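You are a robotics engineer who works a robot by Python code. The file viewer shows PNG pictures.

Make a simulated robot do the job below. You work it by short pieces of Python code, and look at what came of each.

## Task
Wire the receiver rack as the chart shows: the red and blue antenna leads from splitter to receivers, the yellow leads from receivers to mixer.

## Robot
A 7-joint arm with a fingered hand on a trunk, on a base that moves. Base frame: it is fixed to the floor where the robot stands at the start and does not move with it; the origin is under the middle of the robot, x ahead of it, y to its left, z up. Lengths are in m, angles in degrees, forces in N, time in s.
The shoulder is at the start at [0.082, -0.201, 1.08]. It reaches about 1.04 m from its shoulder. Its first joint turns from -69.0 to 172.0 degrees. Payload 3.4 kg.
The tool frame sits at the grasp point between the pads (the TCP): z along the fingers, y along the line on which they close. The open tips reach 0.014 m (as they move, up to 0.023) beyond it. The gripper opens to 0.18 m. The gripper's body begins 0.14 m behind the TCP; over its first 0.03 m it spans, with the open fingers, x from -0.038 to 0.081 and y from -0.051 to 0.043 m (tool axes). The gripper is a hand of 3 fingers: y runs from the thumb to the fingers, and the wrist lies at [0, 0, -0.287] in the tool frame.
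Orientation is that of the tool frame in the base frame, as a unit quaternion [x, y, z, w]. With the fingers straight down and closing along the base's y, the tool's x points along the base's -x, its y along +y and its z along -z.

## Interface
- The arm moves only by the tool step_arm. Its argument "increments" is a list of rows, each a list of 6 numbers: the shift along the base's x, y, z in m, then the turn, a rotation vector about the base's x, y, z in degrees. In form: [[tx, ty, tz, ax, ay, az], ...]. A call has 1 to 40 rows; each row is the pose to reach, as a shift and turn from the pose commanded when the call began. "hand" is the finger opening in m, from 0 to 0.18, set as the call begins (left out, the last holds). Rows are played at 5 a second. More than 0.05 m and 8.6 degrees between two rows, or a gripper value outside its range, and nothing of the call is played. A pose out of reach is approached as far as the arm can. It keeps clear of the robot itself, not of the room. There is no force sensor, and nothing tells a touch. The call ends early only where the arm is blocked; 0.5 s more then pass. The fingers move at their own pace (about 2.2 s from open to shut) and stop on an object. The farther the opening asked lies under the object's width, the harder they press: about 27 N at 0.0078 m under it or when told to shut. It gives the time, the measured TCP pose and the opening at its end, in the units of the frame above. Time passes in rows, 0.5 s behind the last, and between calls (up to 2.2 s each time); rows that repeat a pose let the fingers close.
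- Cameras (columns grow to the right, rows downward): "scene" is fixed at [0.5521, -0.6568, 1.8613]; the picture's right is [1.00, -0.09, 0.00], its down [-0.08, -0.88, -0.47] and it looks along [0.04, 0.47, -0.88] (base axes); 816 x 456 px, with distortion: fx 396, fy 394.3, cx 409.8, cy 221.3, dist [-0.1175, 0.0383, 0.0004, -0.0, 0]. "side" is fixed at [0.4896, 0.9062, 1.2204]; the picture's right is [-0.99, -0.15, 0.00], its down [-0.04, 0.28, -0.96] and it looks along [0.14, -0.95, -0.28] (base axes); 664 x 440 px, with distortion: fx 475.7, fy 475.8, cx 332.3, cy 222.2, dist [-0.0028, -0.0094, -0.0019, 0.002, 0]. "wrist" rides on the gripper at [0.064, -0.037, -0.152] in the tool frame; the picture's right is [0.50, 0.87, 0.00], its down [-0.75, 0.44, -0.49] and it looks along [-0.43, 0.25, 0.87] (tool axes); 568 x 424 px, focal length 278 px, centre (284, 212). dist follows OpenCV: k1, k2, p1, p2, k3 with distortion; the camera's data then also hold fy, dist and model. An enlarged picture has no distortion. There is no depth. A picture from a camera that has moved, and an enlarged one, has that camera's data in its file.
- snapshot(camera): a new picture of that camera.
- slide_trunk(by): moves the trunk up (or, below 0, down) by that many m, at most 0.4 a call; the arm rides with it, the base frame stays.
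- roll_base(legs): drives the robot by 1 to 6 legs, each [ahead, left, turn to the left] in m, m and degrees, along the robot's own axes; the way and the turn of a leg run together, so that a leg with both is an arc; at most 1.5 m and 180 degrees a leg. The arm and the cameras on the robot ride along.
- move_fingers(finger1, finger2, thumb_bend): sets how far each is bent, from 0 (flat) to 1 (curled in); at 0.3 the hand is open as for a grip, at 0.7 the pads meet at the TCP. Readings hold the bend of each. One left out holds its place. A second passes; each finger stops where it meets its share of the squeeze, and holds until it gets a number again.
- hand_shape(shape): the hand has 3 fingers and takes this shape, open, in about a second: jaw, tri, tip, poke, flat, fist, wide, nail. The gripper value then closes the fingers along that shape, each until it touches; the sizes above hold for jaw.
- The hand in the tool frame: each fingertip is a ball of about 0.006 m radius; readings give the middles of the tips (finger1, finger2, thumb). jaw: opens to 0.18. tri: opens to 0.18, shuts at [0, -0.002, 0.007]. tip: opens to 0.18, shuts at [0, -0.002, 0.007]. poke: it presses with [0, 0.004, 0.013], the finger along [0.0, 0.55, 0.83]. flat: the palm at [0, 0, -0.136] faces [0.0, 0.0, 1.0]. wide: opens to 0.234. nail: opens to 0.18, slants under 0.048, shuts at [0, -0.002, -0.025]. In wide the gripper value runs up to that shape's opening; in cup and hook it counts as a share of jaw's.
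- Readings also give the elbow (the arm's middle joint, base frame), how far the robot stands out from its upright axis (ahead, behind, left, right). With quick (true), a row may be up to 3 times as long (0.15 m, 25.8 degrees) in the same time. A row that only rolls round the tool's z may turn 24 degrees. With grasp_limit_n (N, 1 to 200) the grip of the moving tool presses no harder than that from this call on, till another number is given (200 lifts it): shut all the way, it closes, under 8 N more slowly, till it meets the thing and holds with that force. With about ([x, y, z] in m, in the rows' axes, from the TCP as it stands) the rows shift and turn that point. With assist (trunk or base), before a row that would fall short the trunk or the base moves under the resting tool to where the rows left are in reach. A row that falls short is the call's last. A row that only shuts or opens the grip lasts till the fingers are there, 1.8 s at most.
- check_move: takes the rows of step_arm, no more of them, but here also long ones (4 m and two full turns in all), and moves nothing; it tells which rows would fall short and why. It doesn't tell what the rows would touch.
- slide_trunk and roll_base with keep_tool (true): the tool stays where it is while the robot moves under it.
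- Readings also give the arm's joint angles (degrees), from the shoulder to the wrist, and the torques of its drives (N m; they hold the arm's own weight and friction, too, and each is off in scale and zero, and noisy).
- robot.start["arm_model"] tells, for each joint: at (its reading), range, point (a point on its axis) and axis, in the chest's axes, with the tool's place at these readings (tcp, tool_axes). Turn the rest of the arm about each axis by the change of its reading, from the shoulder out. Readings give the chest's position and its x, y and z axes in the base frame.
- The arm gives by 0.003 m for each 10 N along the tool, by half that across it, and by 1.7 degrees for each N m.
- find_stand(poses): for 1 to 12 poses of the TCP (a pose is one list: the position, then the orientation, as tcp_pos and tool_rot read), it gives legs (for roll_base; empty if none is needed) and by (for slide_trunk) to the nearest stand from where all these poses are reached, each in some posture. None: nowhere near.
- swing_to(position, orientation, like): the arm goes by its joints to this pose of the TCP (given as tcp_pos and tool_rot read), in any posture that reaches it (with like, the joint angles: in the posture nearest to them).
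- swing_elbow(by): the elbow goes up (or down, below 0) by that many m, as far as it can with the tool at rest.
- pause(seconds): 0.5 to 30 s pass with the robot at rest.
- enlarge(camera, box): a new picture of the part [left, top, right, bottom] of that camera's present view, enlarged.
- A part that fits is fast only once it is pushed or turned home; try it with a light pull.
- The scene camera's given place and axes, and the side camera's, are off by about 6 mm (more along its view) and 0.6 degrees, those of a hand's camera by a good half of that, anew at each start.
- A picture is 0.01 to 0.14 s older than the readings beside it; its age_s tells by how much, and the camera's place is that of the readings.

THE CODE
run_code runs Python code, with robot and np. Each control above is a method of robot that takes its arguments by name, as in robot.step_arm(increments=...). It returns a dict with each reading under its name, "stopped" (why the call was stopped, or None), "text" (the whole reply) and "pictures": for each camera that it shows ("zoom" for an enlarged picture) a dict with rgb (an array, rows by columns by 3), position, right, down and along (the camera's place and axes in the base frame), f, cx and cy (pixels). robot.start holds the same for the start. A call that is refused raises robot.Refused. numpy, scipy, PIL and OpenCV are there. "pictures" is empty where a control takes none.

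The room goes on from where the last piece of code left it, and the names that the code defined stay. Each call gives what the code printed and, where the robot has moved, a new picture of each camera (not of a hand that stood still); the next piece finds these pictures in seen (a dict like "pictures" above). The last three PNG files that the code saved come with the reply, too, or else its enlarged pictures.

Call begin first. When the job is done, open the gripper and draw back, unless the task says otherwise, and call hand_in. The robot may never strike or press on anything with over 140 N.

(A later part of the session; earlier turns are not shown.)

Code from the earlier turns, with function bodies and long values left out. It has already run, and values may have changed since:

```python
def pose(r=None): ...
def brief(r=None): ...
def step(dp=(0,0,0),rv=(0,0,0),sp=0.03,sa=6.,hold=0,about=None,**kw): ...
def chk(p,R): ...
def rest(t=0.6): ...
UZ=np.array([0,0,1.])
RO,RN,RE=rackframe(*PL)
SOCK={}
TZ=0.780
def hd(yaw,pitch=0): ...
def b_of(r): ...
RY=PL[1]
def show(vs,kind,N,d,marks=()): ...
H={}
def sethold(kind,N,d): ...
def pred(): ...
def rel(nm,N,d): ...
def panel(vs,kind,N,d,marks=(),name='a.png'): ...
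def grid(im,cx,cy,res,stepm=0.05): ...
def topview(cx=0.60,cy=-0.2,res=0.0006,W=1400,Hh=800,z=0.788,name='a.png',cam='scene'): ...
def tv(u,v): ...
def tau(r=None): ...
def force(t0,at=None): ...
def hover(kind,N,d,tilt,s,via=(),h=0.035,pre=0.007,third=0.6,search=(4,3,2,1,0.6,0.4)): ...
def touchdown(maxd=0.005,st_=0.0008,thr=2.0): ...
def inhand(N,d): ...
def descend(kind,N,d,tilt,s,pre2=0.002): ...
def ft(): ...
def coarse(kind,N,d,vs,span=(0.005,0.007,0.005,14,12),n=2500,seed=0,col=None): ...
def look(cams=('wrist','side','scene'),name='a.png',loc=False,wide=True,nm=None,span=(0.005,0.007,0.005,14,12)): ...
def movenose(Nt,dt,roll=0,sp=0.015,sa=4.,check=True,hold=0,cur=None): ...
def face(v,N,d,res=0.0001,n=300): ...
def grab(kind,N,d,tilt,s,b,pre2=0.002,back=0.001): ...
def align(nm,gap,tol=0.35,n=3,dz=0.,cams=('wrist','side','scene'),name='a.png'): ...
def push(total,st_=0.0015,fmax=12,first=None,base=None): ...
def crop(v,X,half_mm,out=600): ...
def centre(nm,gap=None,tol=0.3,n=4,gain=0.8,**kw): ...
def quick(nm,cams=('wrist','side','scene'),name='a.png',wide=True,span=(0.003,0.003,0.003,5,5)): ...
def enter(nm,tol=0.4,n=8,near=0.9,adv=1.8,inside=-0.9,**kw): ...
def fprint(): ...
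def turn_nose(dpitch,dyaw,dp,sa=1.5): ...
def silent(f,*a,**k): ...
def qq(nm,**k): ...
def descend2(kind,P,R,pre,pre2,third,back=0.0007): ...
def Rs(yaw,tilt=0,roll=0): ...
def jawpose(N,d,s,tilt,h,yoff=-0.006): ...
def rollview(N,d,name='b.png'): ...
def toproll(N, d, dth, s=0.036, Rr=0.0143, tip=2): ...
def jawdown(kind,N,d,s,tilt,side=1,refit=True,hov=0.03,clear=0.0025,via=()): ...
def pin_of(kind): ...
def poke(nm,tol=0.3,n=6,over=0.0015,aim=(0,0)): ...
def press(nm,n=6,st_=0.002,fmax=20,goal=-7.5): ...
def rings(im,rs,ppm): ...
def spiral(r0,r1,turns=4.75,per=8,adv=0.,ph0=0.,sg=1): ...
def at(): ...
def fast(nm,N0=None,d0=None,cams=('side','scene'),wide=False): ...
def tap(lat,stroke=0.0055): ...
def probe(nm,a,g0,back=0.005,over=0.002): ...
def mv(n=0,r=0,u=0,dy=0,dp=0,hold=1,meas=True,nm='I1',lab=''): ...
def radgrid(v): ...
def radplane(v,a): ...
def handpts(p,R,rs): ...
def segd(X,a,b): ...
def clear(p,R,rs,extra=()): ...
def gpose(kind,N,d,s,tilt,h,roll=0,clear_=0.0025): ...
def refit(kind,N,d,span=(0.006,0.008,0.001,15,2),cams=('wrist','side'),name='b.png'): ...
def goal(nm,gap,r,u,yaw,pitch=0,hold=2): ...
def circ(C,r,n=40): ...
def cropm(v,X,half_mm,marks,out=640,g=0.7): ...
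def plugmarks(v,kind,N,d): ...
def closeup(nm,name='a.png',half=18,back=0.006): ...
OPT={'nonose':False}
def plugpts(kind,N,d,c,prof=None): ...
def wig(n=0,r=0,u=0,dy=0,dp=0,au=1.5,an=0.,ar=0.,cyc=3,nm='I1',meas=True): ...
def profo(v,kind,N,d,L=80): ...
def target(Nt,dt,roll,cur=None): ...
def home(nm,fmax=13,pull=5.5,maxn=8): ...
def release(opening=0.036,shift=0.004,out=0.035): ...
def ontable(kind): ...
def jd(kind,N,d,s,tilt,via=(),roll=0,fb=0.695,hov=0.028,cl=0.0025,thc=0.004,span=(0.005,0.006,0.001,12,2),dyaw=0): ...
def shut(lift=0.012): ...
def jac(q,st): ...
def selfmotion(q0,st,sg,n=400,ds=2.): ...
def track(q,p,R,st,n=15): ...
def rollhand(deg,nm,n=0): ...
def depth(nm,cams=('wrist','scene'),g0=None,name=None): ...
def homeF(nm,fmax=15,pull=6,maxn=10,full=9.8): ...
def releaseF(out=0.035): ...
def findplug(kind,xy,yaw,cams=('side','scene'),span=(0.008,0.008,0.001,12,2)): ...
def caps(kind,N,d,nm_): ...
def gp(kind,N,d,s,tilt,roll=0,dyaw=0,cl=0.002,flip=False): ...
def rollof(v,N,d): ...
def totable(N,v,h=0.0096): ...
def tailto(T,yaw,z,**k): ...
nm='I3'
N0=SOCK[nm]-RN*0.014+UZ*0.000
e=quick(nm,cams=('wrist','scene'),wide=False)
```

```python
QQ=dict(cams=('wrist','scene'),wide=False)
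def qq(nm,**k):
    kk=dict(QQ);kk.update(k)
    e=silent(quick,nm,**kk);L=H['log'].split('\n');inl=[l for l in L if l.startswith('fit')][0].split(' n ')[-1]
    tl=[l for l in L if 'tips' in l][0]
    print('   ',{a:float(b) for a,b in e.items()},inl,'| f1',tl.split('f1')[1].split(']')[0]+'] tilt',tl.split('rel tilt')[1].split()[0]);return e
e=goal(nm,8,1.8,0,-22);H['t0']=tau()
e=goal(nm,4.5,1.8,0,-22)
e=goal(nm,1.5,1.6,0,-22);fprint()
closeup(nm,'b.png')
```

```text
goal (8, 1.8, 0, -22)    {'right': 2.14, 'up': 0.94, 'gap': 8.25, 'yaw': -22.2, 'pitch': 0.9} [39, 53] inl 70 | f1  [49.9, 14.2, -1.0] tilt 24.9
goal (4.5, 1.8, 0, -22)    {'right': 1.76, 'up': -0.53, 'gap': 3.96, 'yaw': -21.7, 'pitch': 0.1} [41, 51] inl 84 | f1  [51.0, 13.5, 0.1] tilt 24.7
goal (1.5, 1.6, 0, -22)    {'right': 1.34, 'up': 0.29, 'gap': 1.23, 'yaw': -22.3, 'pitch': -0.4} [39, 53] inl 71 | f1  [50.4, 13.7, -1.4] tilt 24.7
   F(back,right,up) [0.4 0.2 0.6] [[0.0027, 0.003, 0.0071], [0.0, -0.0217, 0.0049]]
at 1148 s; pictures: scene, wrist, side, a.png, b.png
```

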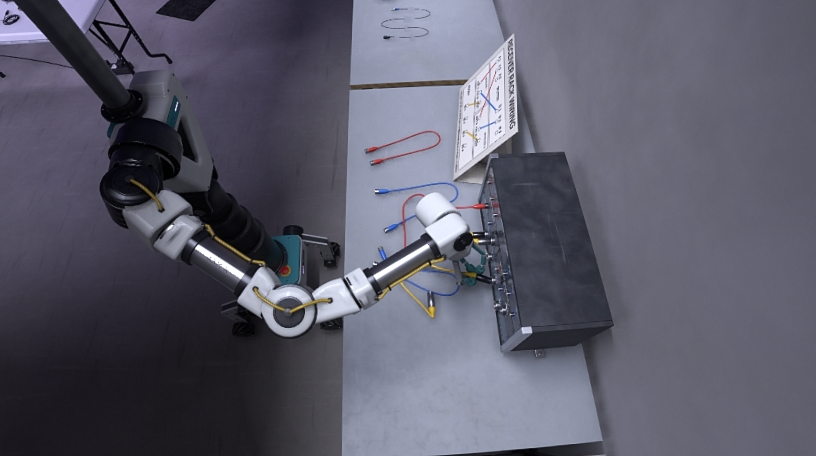

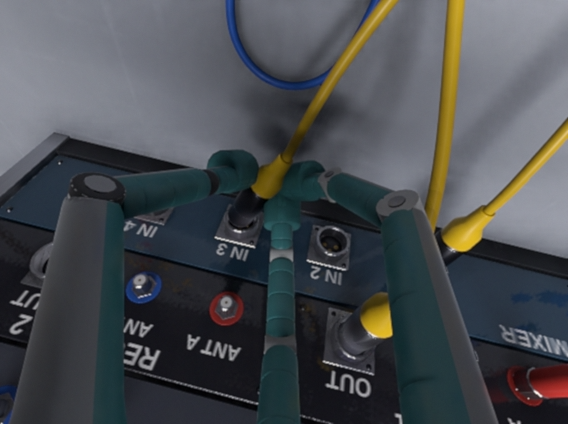

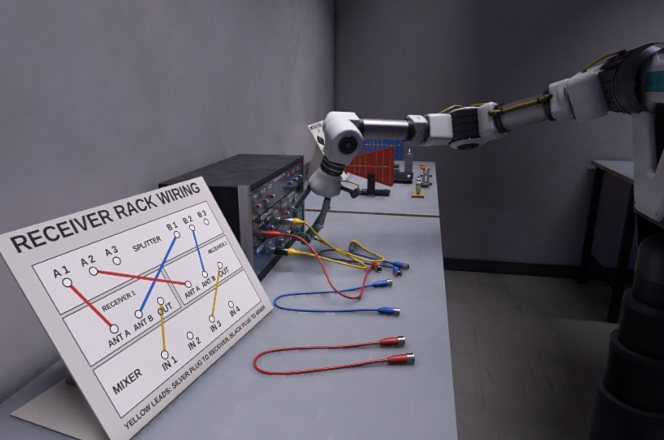

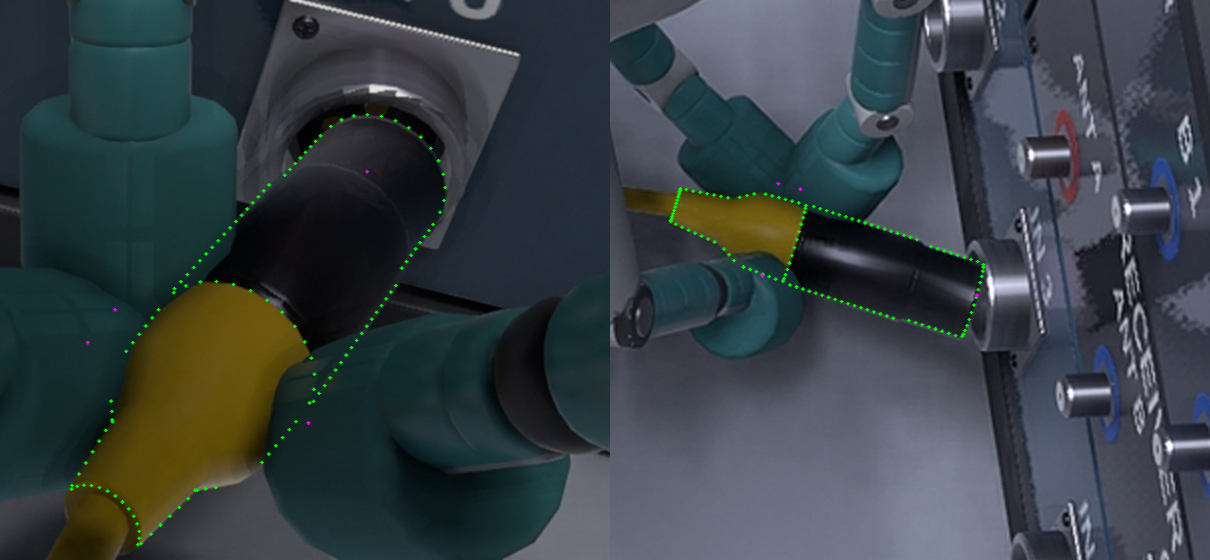

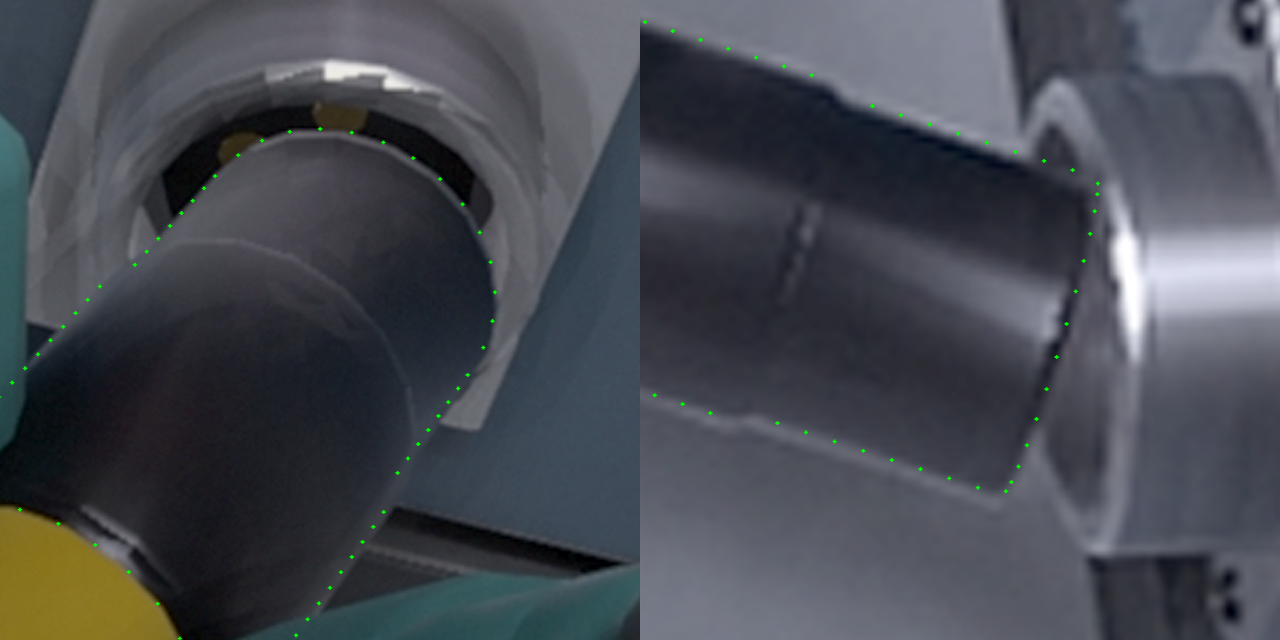

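```python
e=mv(r=-1.65,nm=nm)
e=mv(n=e['gap']+2,nm=nm)
closeup(nm,'b.png')
```

```text
(0, -1.65, 0, 0, 0) [0.8 0.4 1.3]    {'right': 0.69, 'up': 0.04, 'gap': 1.33, 'yaw': -22.6, 'pitch': -0.2} [39, 59] inl 71 | f1  [50.0, 14.1, -0.4] tilt 24.5
 (np.float64(3.33), 0, 0, 0, 0) [3.  0.7 0.5]    {'right': 1.51, 'up': 0.11, 'gap': -0.23, 'yaw': -23.9, 'pitch': -0.5} [40, 60] inl 75 | f1  [49.9, 13.7, -1.4] tilt 24.7
at 1151 s; pictures: scene, wrist, side, a.png, b.png
```

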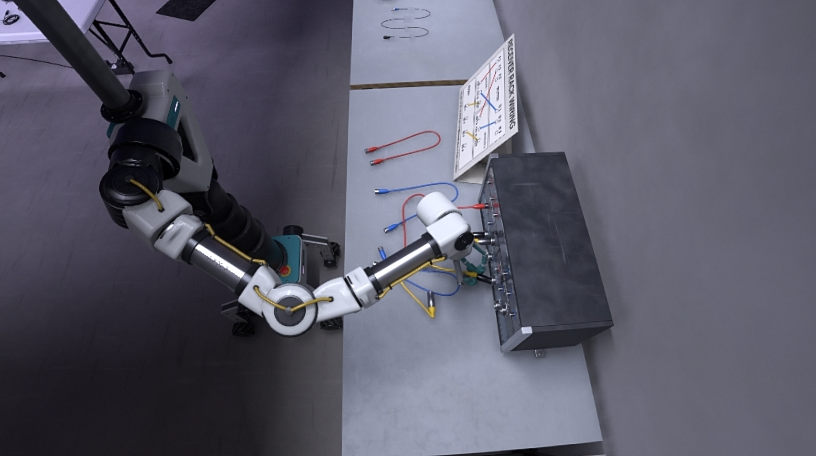

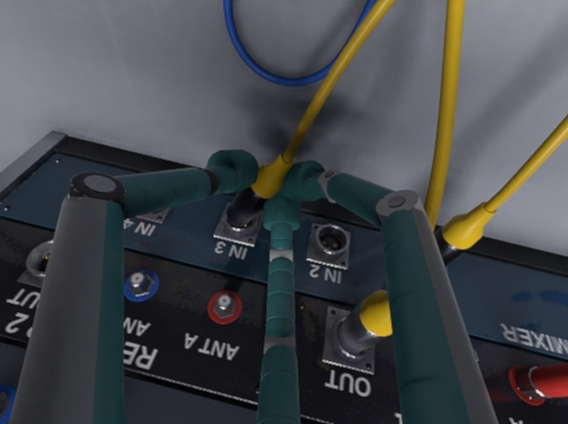

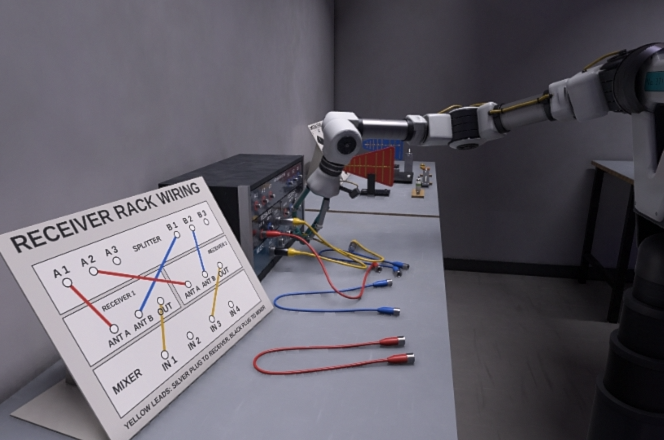

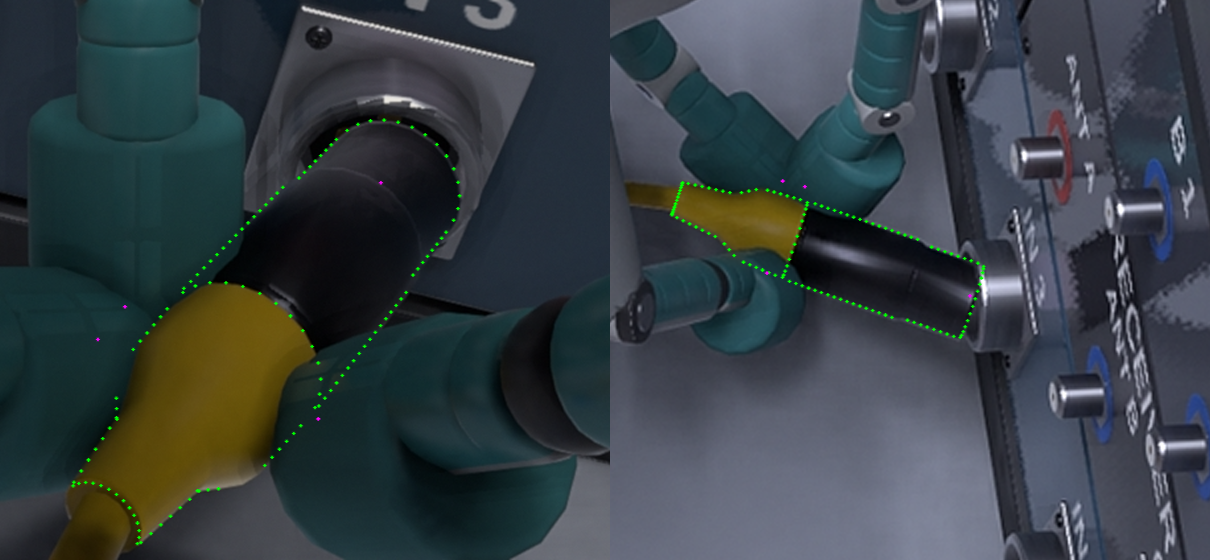

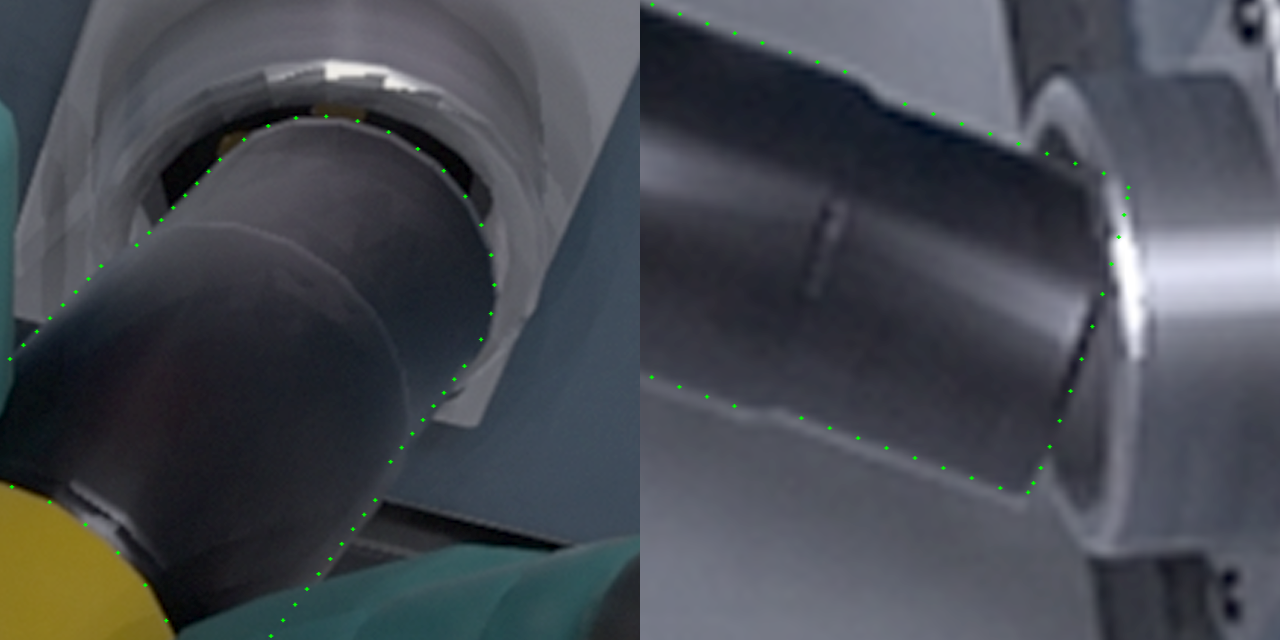

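```python
e=mv(n=0.2,r=-1.2,dy=6,nm=nm)
e=mv(r=-0.5,dy=6,nm=nm)
e=mv(r=-0.3,dy=5,nm=nm)
closeup(nm,'b.png')
```

```text
(0.2, -1.2, 0, 6, 0) [2.1 1.3 0.5]    {'right': 1.4, 'up': 0.29, 'gap': -0.14, 'yaw': -19.4, 'pitch': -0.2} [46, 61] inl 80 | f1  [50.2, 13.5, -0.7] tilt 24.7
 (0, -0.5, 0, 6, 0) [3.6 1.8 0.7]    {'right': 1.35, 'up': 0.22, 'gap': -0.11, 'yaw': -14.1, 'pitch': -0.6} [40, 59] inl 86 | f1  [50.3, 13.8, -1.3] tilt 24.9
 (0, -0.3, 0, 5, 0) [3.1 1.5 0.8]    {'right': 1.32, 'up': 0.21, 'gap': -0.13, 'yaw': -8.6, 'pitch': -0.2} [48, 50] inl 86 | f1  [49.6, 14.2, -1.4] tilt 24.3
at 1157 s; pictures: scene, wrist, side, a.png, b.png
```

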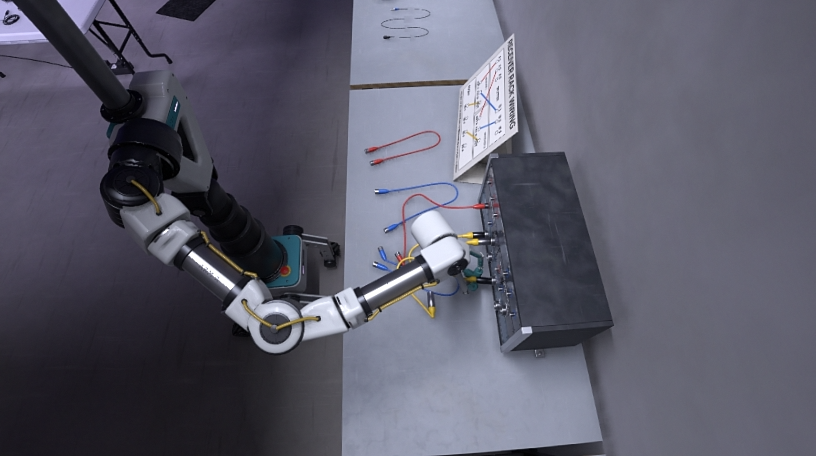

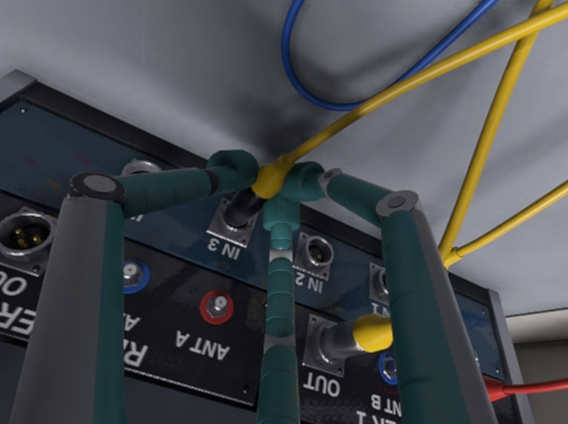

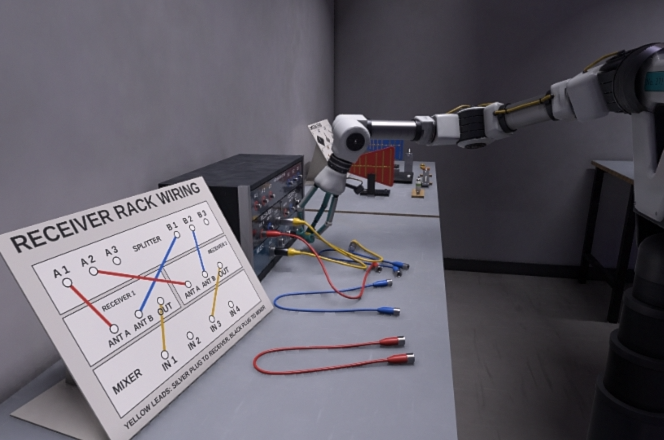

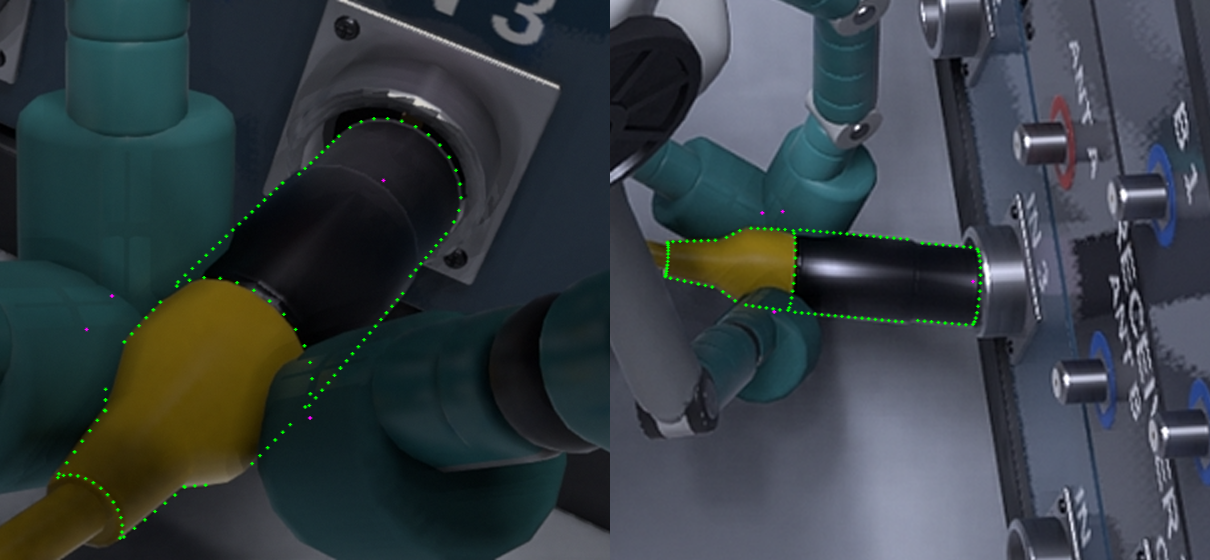

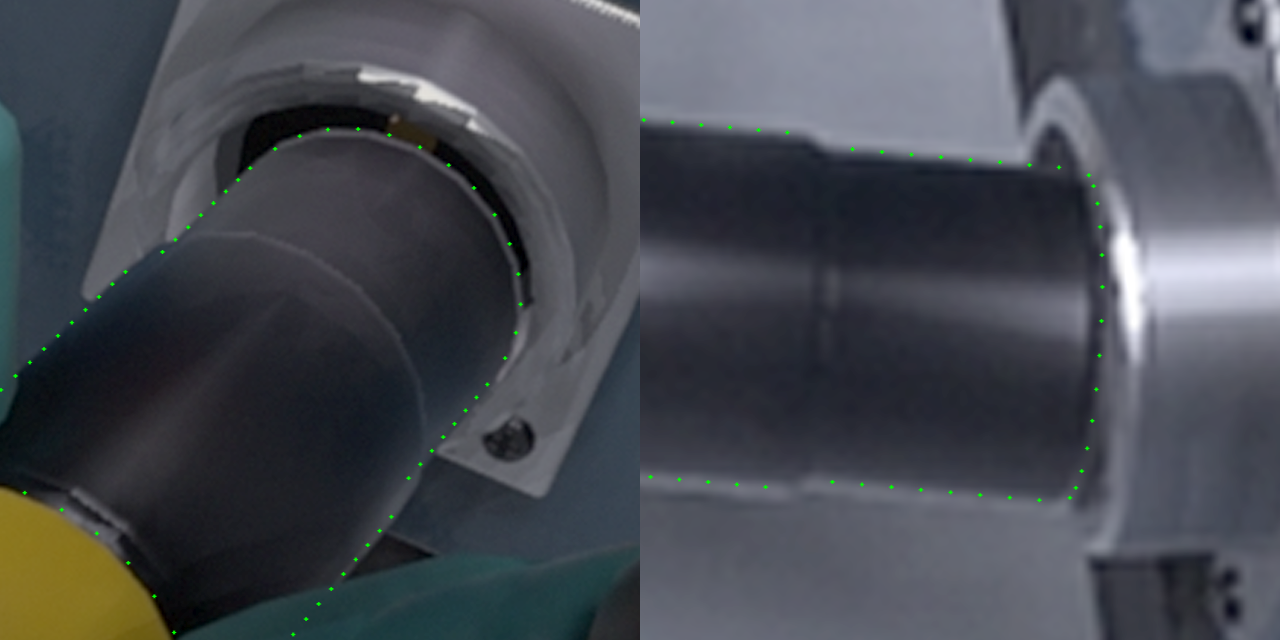

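```python
e=mv(n=-0.6,r=-1.0,nm=nm)
e=mv(n=0,r=-0.8,nm=nm)
e=mv(n=1.0,r=-0.3,nm=nm)
closeup(nm,'b.png')
```

```text
(-0.6, -1.0, 0, 0, 0) [2.2 1.6 0.5]    {'right': 1.32, 'up': 0.24, 'gap': -0.16, 'yaw': -9.6, 'pitch': 0.1} [45, 45] inl 79 | f1  [50.8, 14.9, -0.4] tilt 24.1
 (0, -0.8, 0, 0, 0) [1.8 2.3 0.9]    {'right': 1.32, 'up': 0.23, 'gap': -0.1, 'yaw': -10.2, 'pitch': -0.2} [52, 51] inl 90 | f1  [50.8, 14.2, -0.7] tilt 24.4
 (1.0, -0.3, 0, 0, 0) [3.4 2.6 0.7]    {'right': 1.32, 'up': 0.22, 'gap': -0.15, 'yaw': -10.6, 'pitch': -0.3} [45, 52] inl 83 | f1  [50.8, 14.2, -0.7] tilt 24.5
at 1160 s; pictures: scene, wrist, side, a.png, b.png
```

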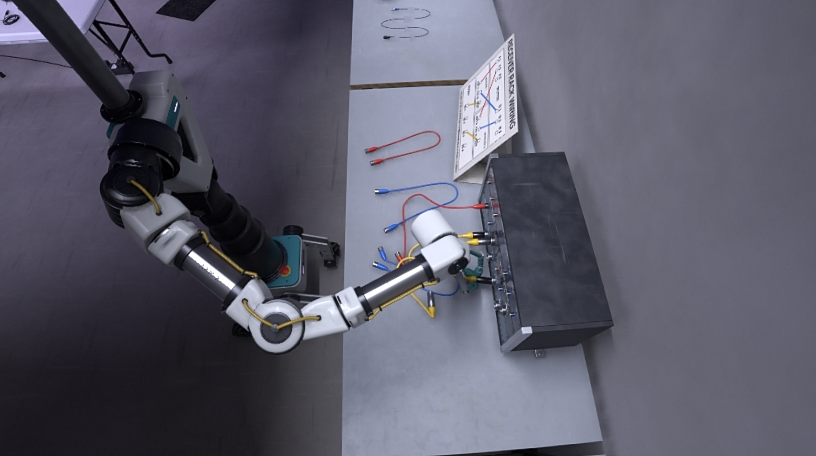

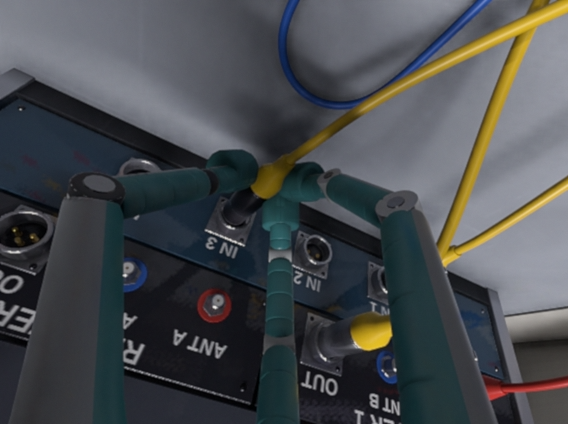

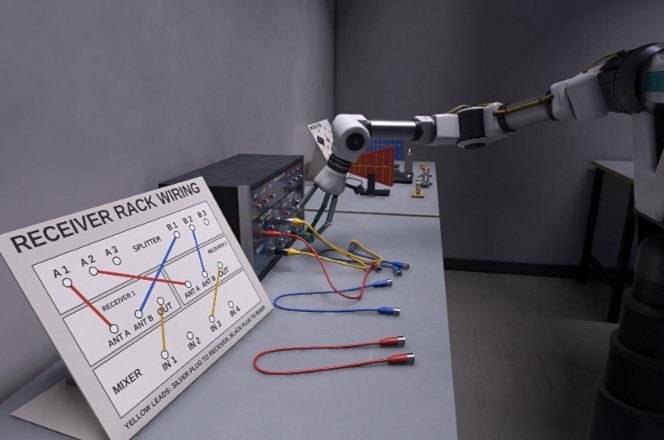

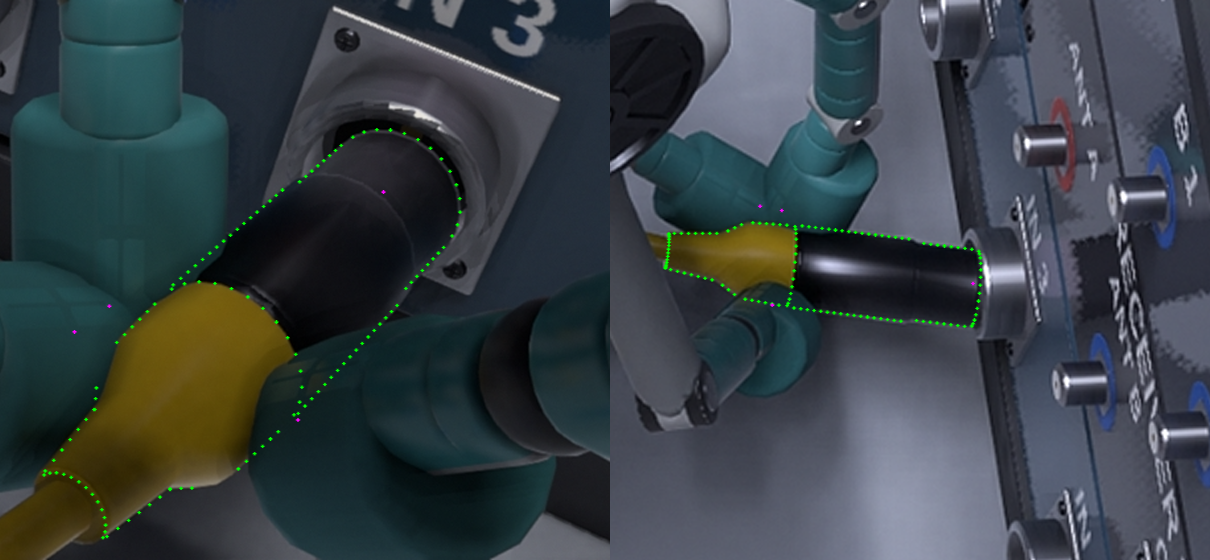

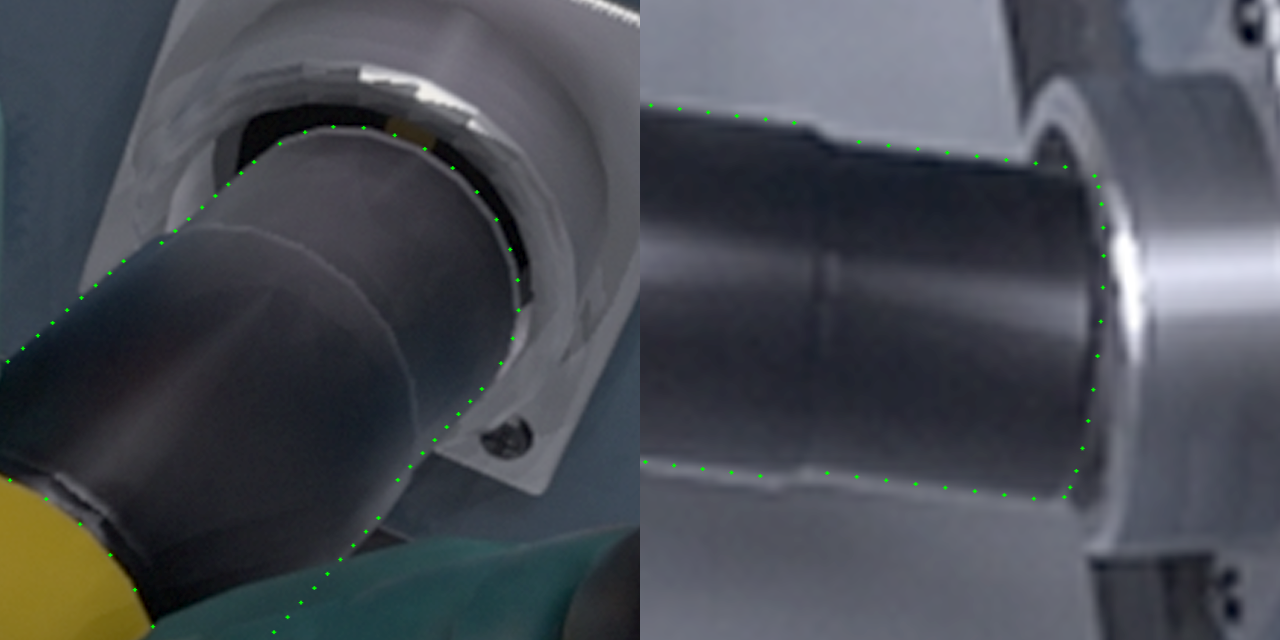

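```python
e=mv(n=0.5,r=0.5,dy=3,nm=nm)
e=mv(n=1.0,r=0.3,dy=3,nm=nm)
e=mv(n=1.0,r=0.3,dy=2,nm=nm)
closeup(nm,'b.png')
```

```text
(0.5, 0.5, 0, 3, 0) [5.1 1.9 0.7]    {'right': 1.36, 'up': 0.34, 'gap': -0.06, 'yaw': -8.5, 'pitch': 0.0} [49, 48] inl 86 | f1  [50.4, 13.0, -1.7] tilt 24.1
 (1.0, 0.3, 0, 3, 0) [6.6 2.  0. ]    {'right': 1.29, 'up': 0.28, 'gap': -0.11, 'yaw': -5.3, 'pitch': 0.4} [49, 40] inl 79 | f1  [50.5, 13.8, -0.2] tilt 23.9
 (1.0, 0.3, 0, 2, 0) [8.7 2.3 0.4]    {'right': 1.28, 'up': 0.27, 'gap': -0.25, 'yaw': -3.6, 'pitch': 0.8} [48, 43] inl 84 | f1  [50.4, 14.9, -0.6] tilt 23.4
at 1164 s; pictures: scene, wrist, side, a.png, b.png
```

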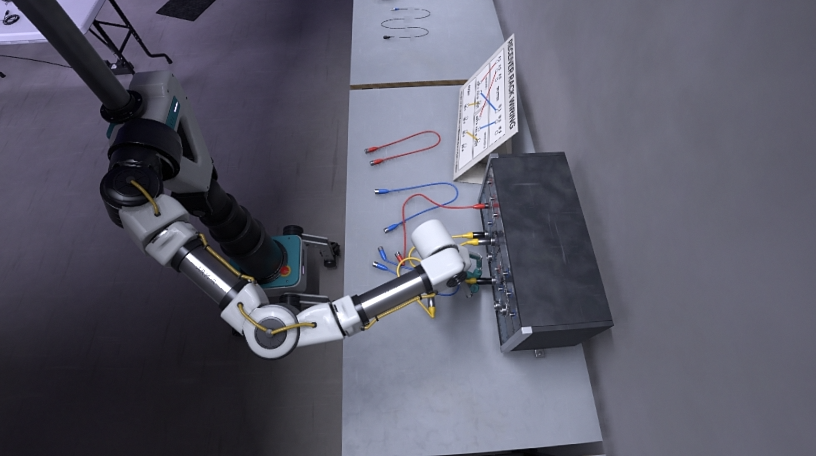

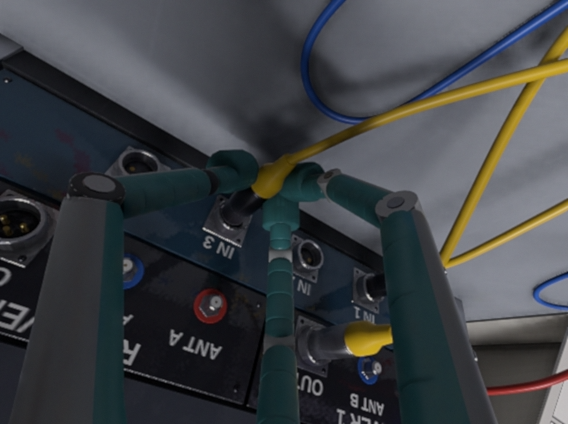

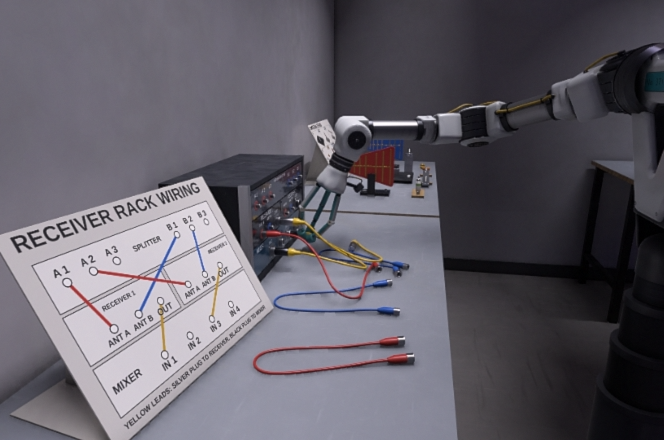

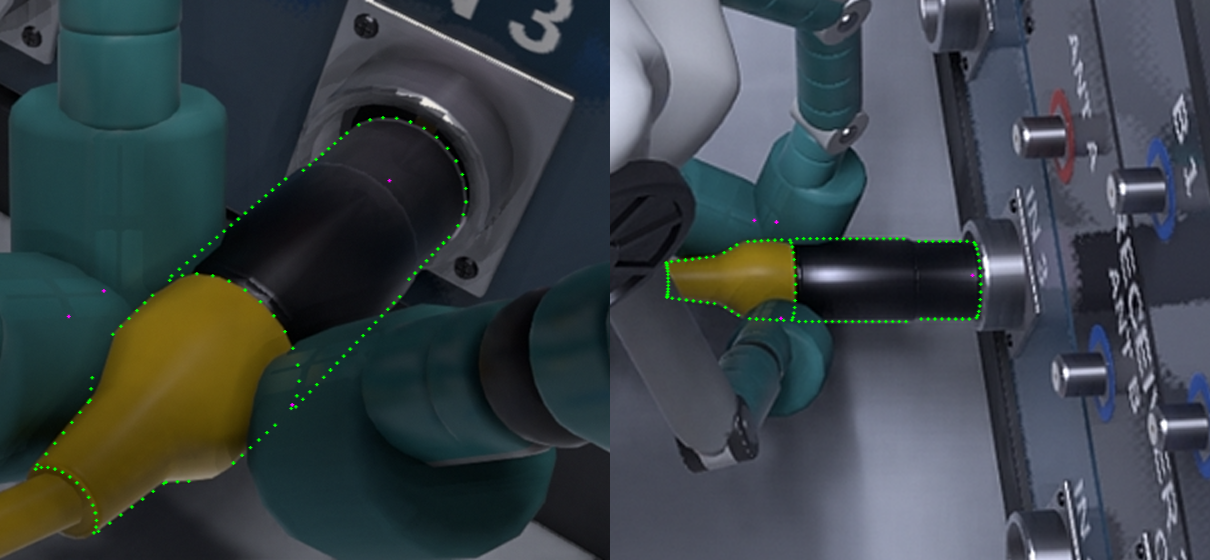

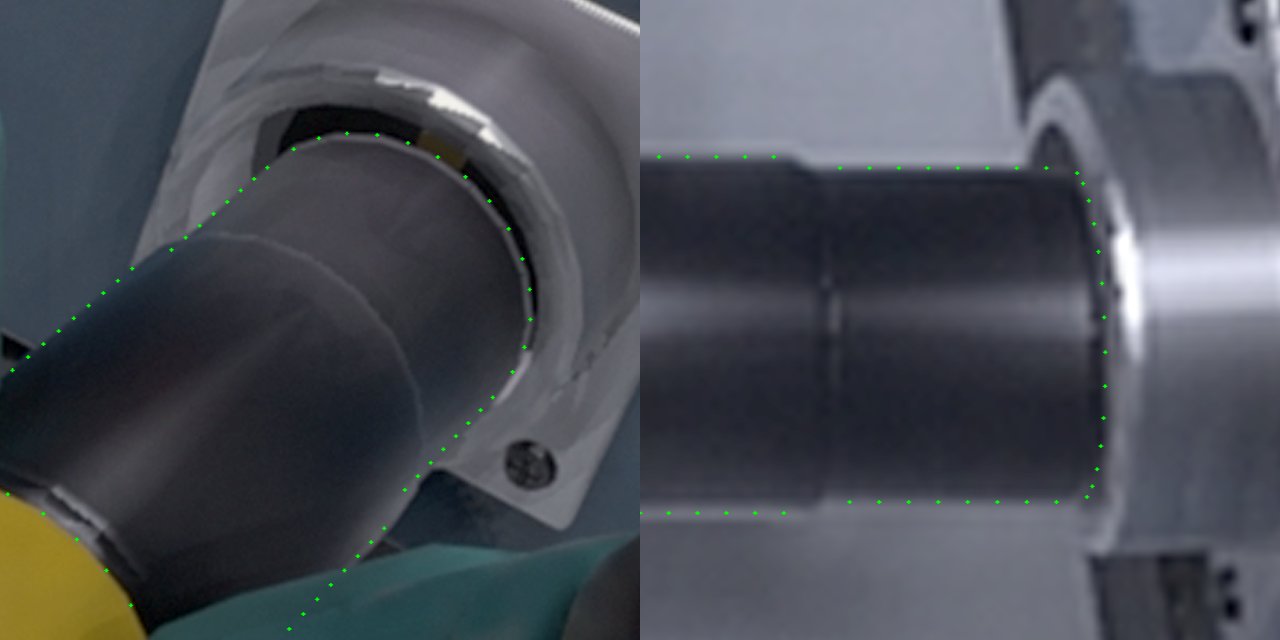

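```python
e=mv(n=-2.0,r=0.5,dy=-4,nm=nm)
e=mv(n=-1.2,dy=-4,nm=nm)
for i in range(4):
    if e['right']<0.7: break
    e=mv(n=-0.6,nm=nm)
closeup(nm,'b.png')
```

```text
(-2.0, 0.5, 0, -4, 0) [4.5 1.8 1. ]    {'right': 1.49, 'up': 0.72, 'gap': 0.53, 'yaw': -7.2, 'pitch': 0.2} [33, 32] inl 55 | f1  [49.5, 13.3, -0.9] tilt 24.0
 (-1.2, 0, 0, -4, 0) [2.2 1.4 1.5]    {'right': 1.34, 'up': 0.23, 'gap': -0.15, 'yaw': -9.8, 'pitch': -0.0} [43, 48] inl 78 | f1  [50.7, 13.7, -1.7] tilt 24.6
 (-0.6, 0, 0, 0, 0) [1.1 0.9 0.2]    {'right': 1.36, 'up': 0.26, 'gap': 0.01, 'yaw': -9.5, 'pitch': -0.5} [42, 46] inl 76 | f1  [50.5, 13.9, -2.2] tilt 25.1
 (-0.6, 0, 0, 0, 0) [0.  0.9 0.9]    {'right': 1.28, 'up': 0.29, 'gap': 0.32, 'yaw': -9.6, 'pitch': 0.7} [51, 51] inl 93 | f1  [50.2, 13.3, -1.7] tilt 23.9
 (-0.6, 0, 0, 0, 0) [0.1 0.4 0.7]    {'right': 0.7, 'up': 0.09, 'gap': 0.68, 'yaw': -8.8, 'pitch': -0.0} [36, 57] inl 77 | f1  [49.9, 13.5, -2.2] tilt 24.6
 (-0.6, 0, 0, 0, 0) [-0.2  0.2  1. ]    {'right': -0.14, 'up': -0.04, 'gap': 1.5, 'yaw': -8.2, 'pitch': -0.5} [42, 57] inl 85 | f1  [49.4, 13.8, -0.0] tilt 25.1
at 1171 s; pictures: scene, wrist, side, a.png, b.png
```

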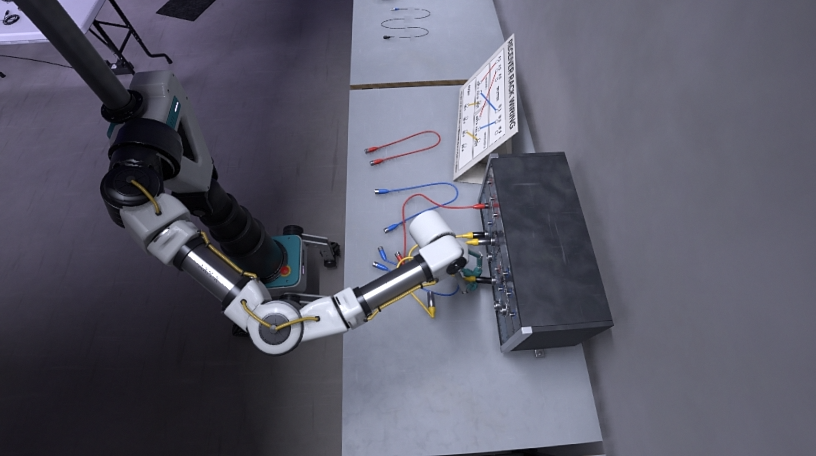

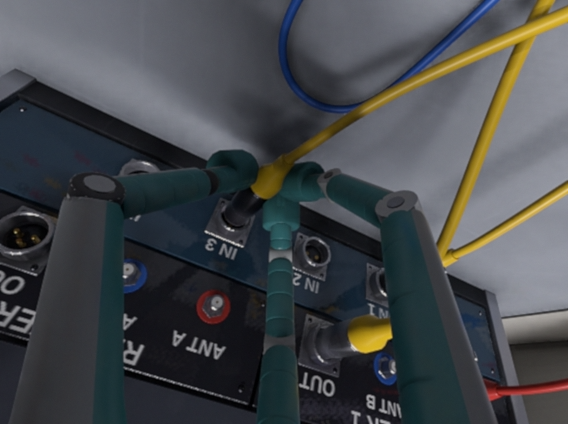

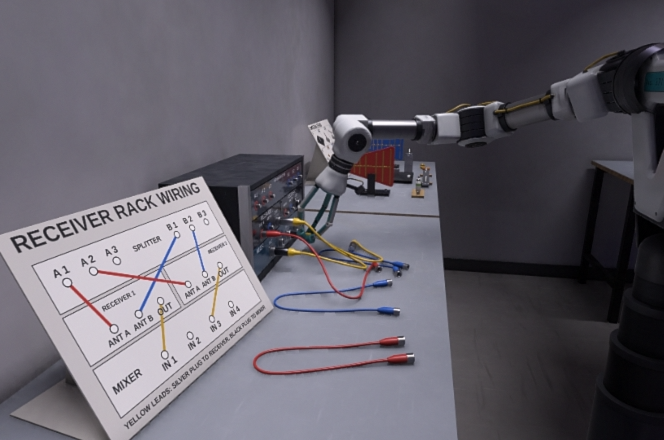

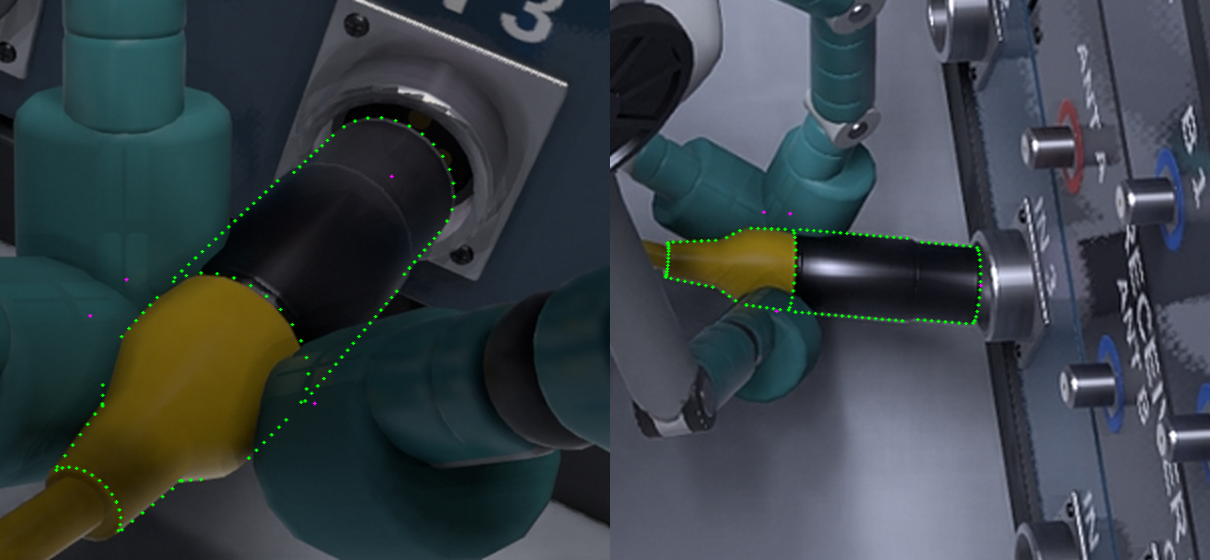

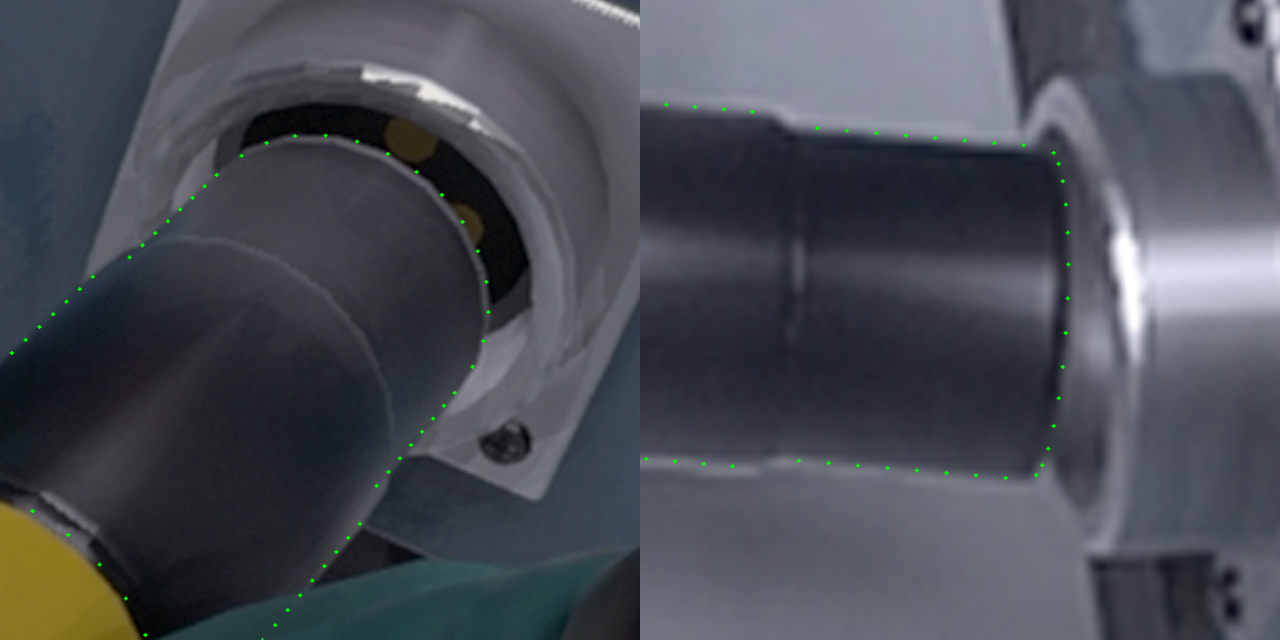

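```python
step(-RN*0.012,sp=0.004,hold=1);N,d=pred()
for ro in (50,55,58,62,66):
    p,R=target(SOCK[nm]+RN*0.0085,hd(RY),ro);P=handpts(p,R,(0.003,0.005,0.02));print(ro,clear(p,R,(0.003,0.005,0.02)),'table',round(((P[:,2]-P[:,3]).min()-TZ)*1e3,1))
r=movenose(SOCK[nm]-RN*0.014,hd(RY-10),roll=50,sp=0.004,sa=4,hold=2);rest();brief()
e=quick(nm,cams=('wrist','side','scene'),wide=False)
```

```text
50 {'I3': 19.0, 'R2B': 24.1, 'R2A': 27.1, 'rack': 27.2} table 21.3
55 {'I3': 19.0, 'R2B': 21.7, 'rack': 27.2, 'R2A': 29.5} table 19.5
58 {'I3': 19.0, 'R2B': 20.8, 'rack': 27.2, 'R2A': 30.9} table 18.5
62 {'I3': 19.0, 'R2B': 20.2, 'rack': 27.2, 'R2A': 32.6} table 17.3
66 {'I3': 19.0, 'R2B': 20.5, 'rack': 27.2, 'R2O': 32.5} table 15.2
t 1176.9 tcp [0.7277, -0.2987, 0.8389] q [37.7, 50.3, -38.1, 63.9, -67.3, 48.0, 84.9] bend [0.71, 0.7, 0.61] stopped None
locate n 13 corr [-0.93 -0.21 -0.12 -0.05 -0.11 -0.  ] med res mm 0.016
fit N [ 0.7766 -0.3111  0.8266] yaw,pitch [-12.5  -0.4] sd [0.05 0.05 0.06 0.09 0.08] n [42, 31, 43] inl 103
  tips (s,left,up) f1 [49.4, 9.6, 10.2] f2 [43.6, 7.4, 10.5] th [46.5, -8.8, -7.3] rel tilt 25.5 t 1177.4
I3 {'right': 1.21, 'up': 0.18, 'gap': 13.7, 'yaw': -10.1, 'pitch': -0.4}
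at 1177 s; pictures: scene, wrist, side, a.png
```

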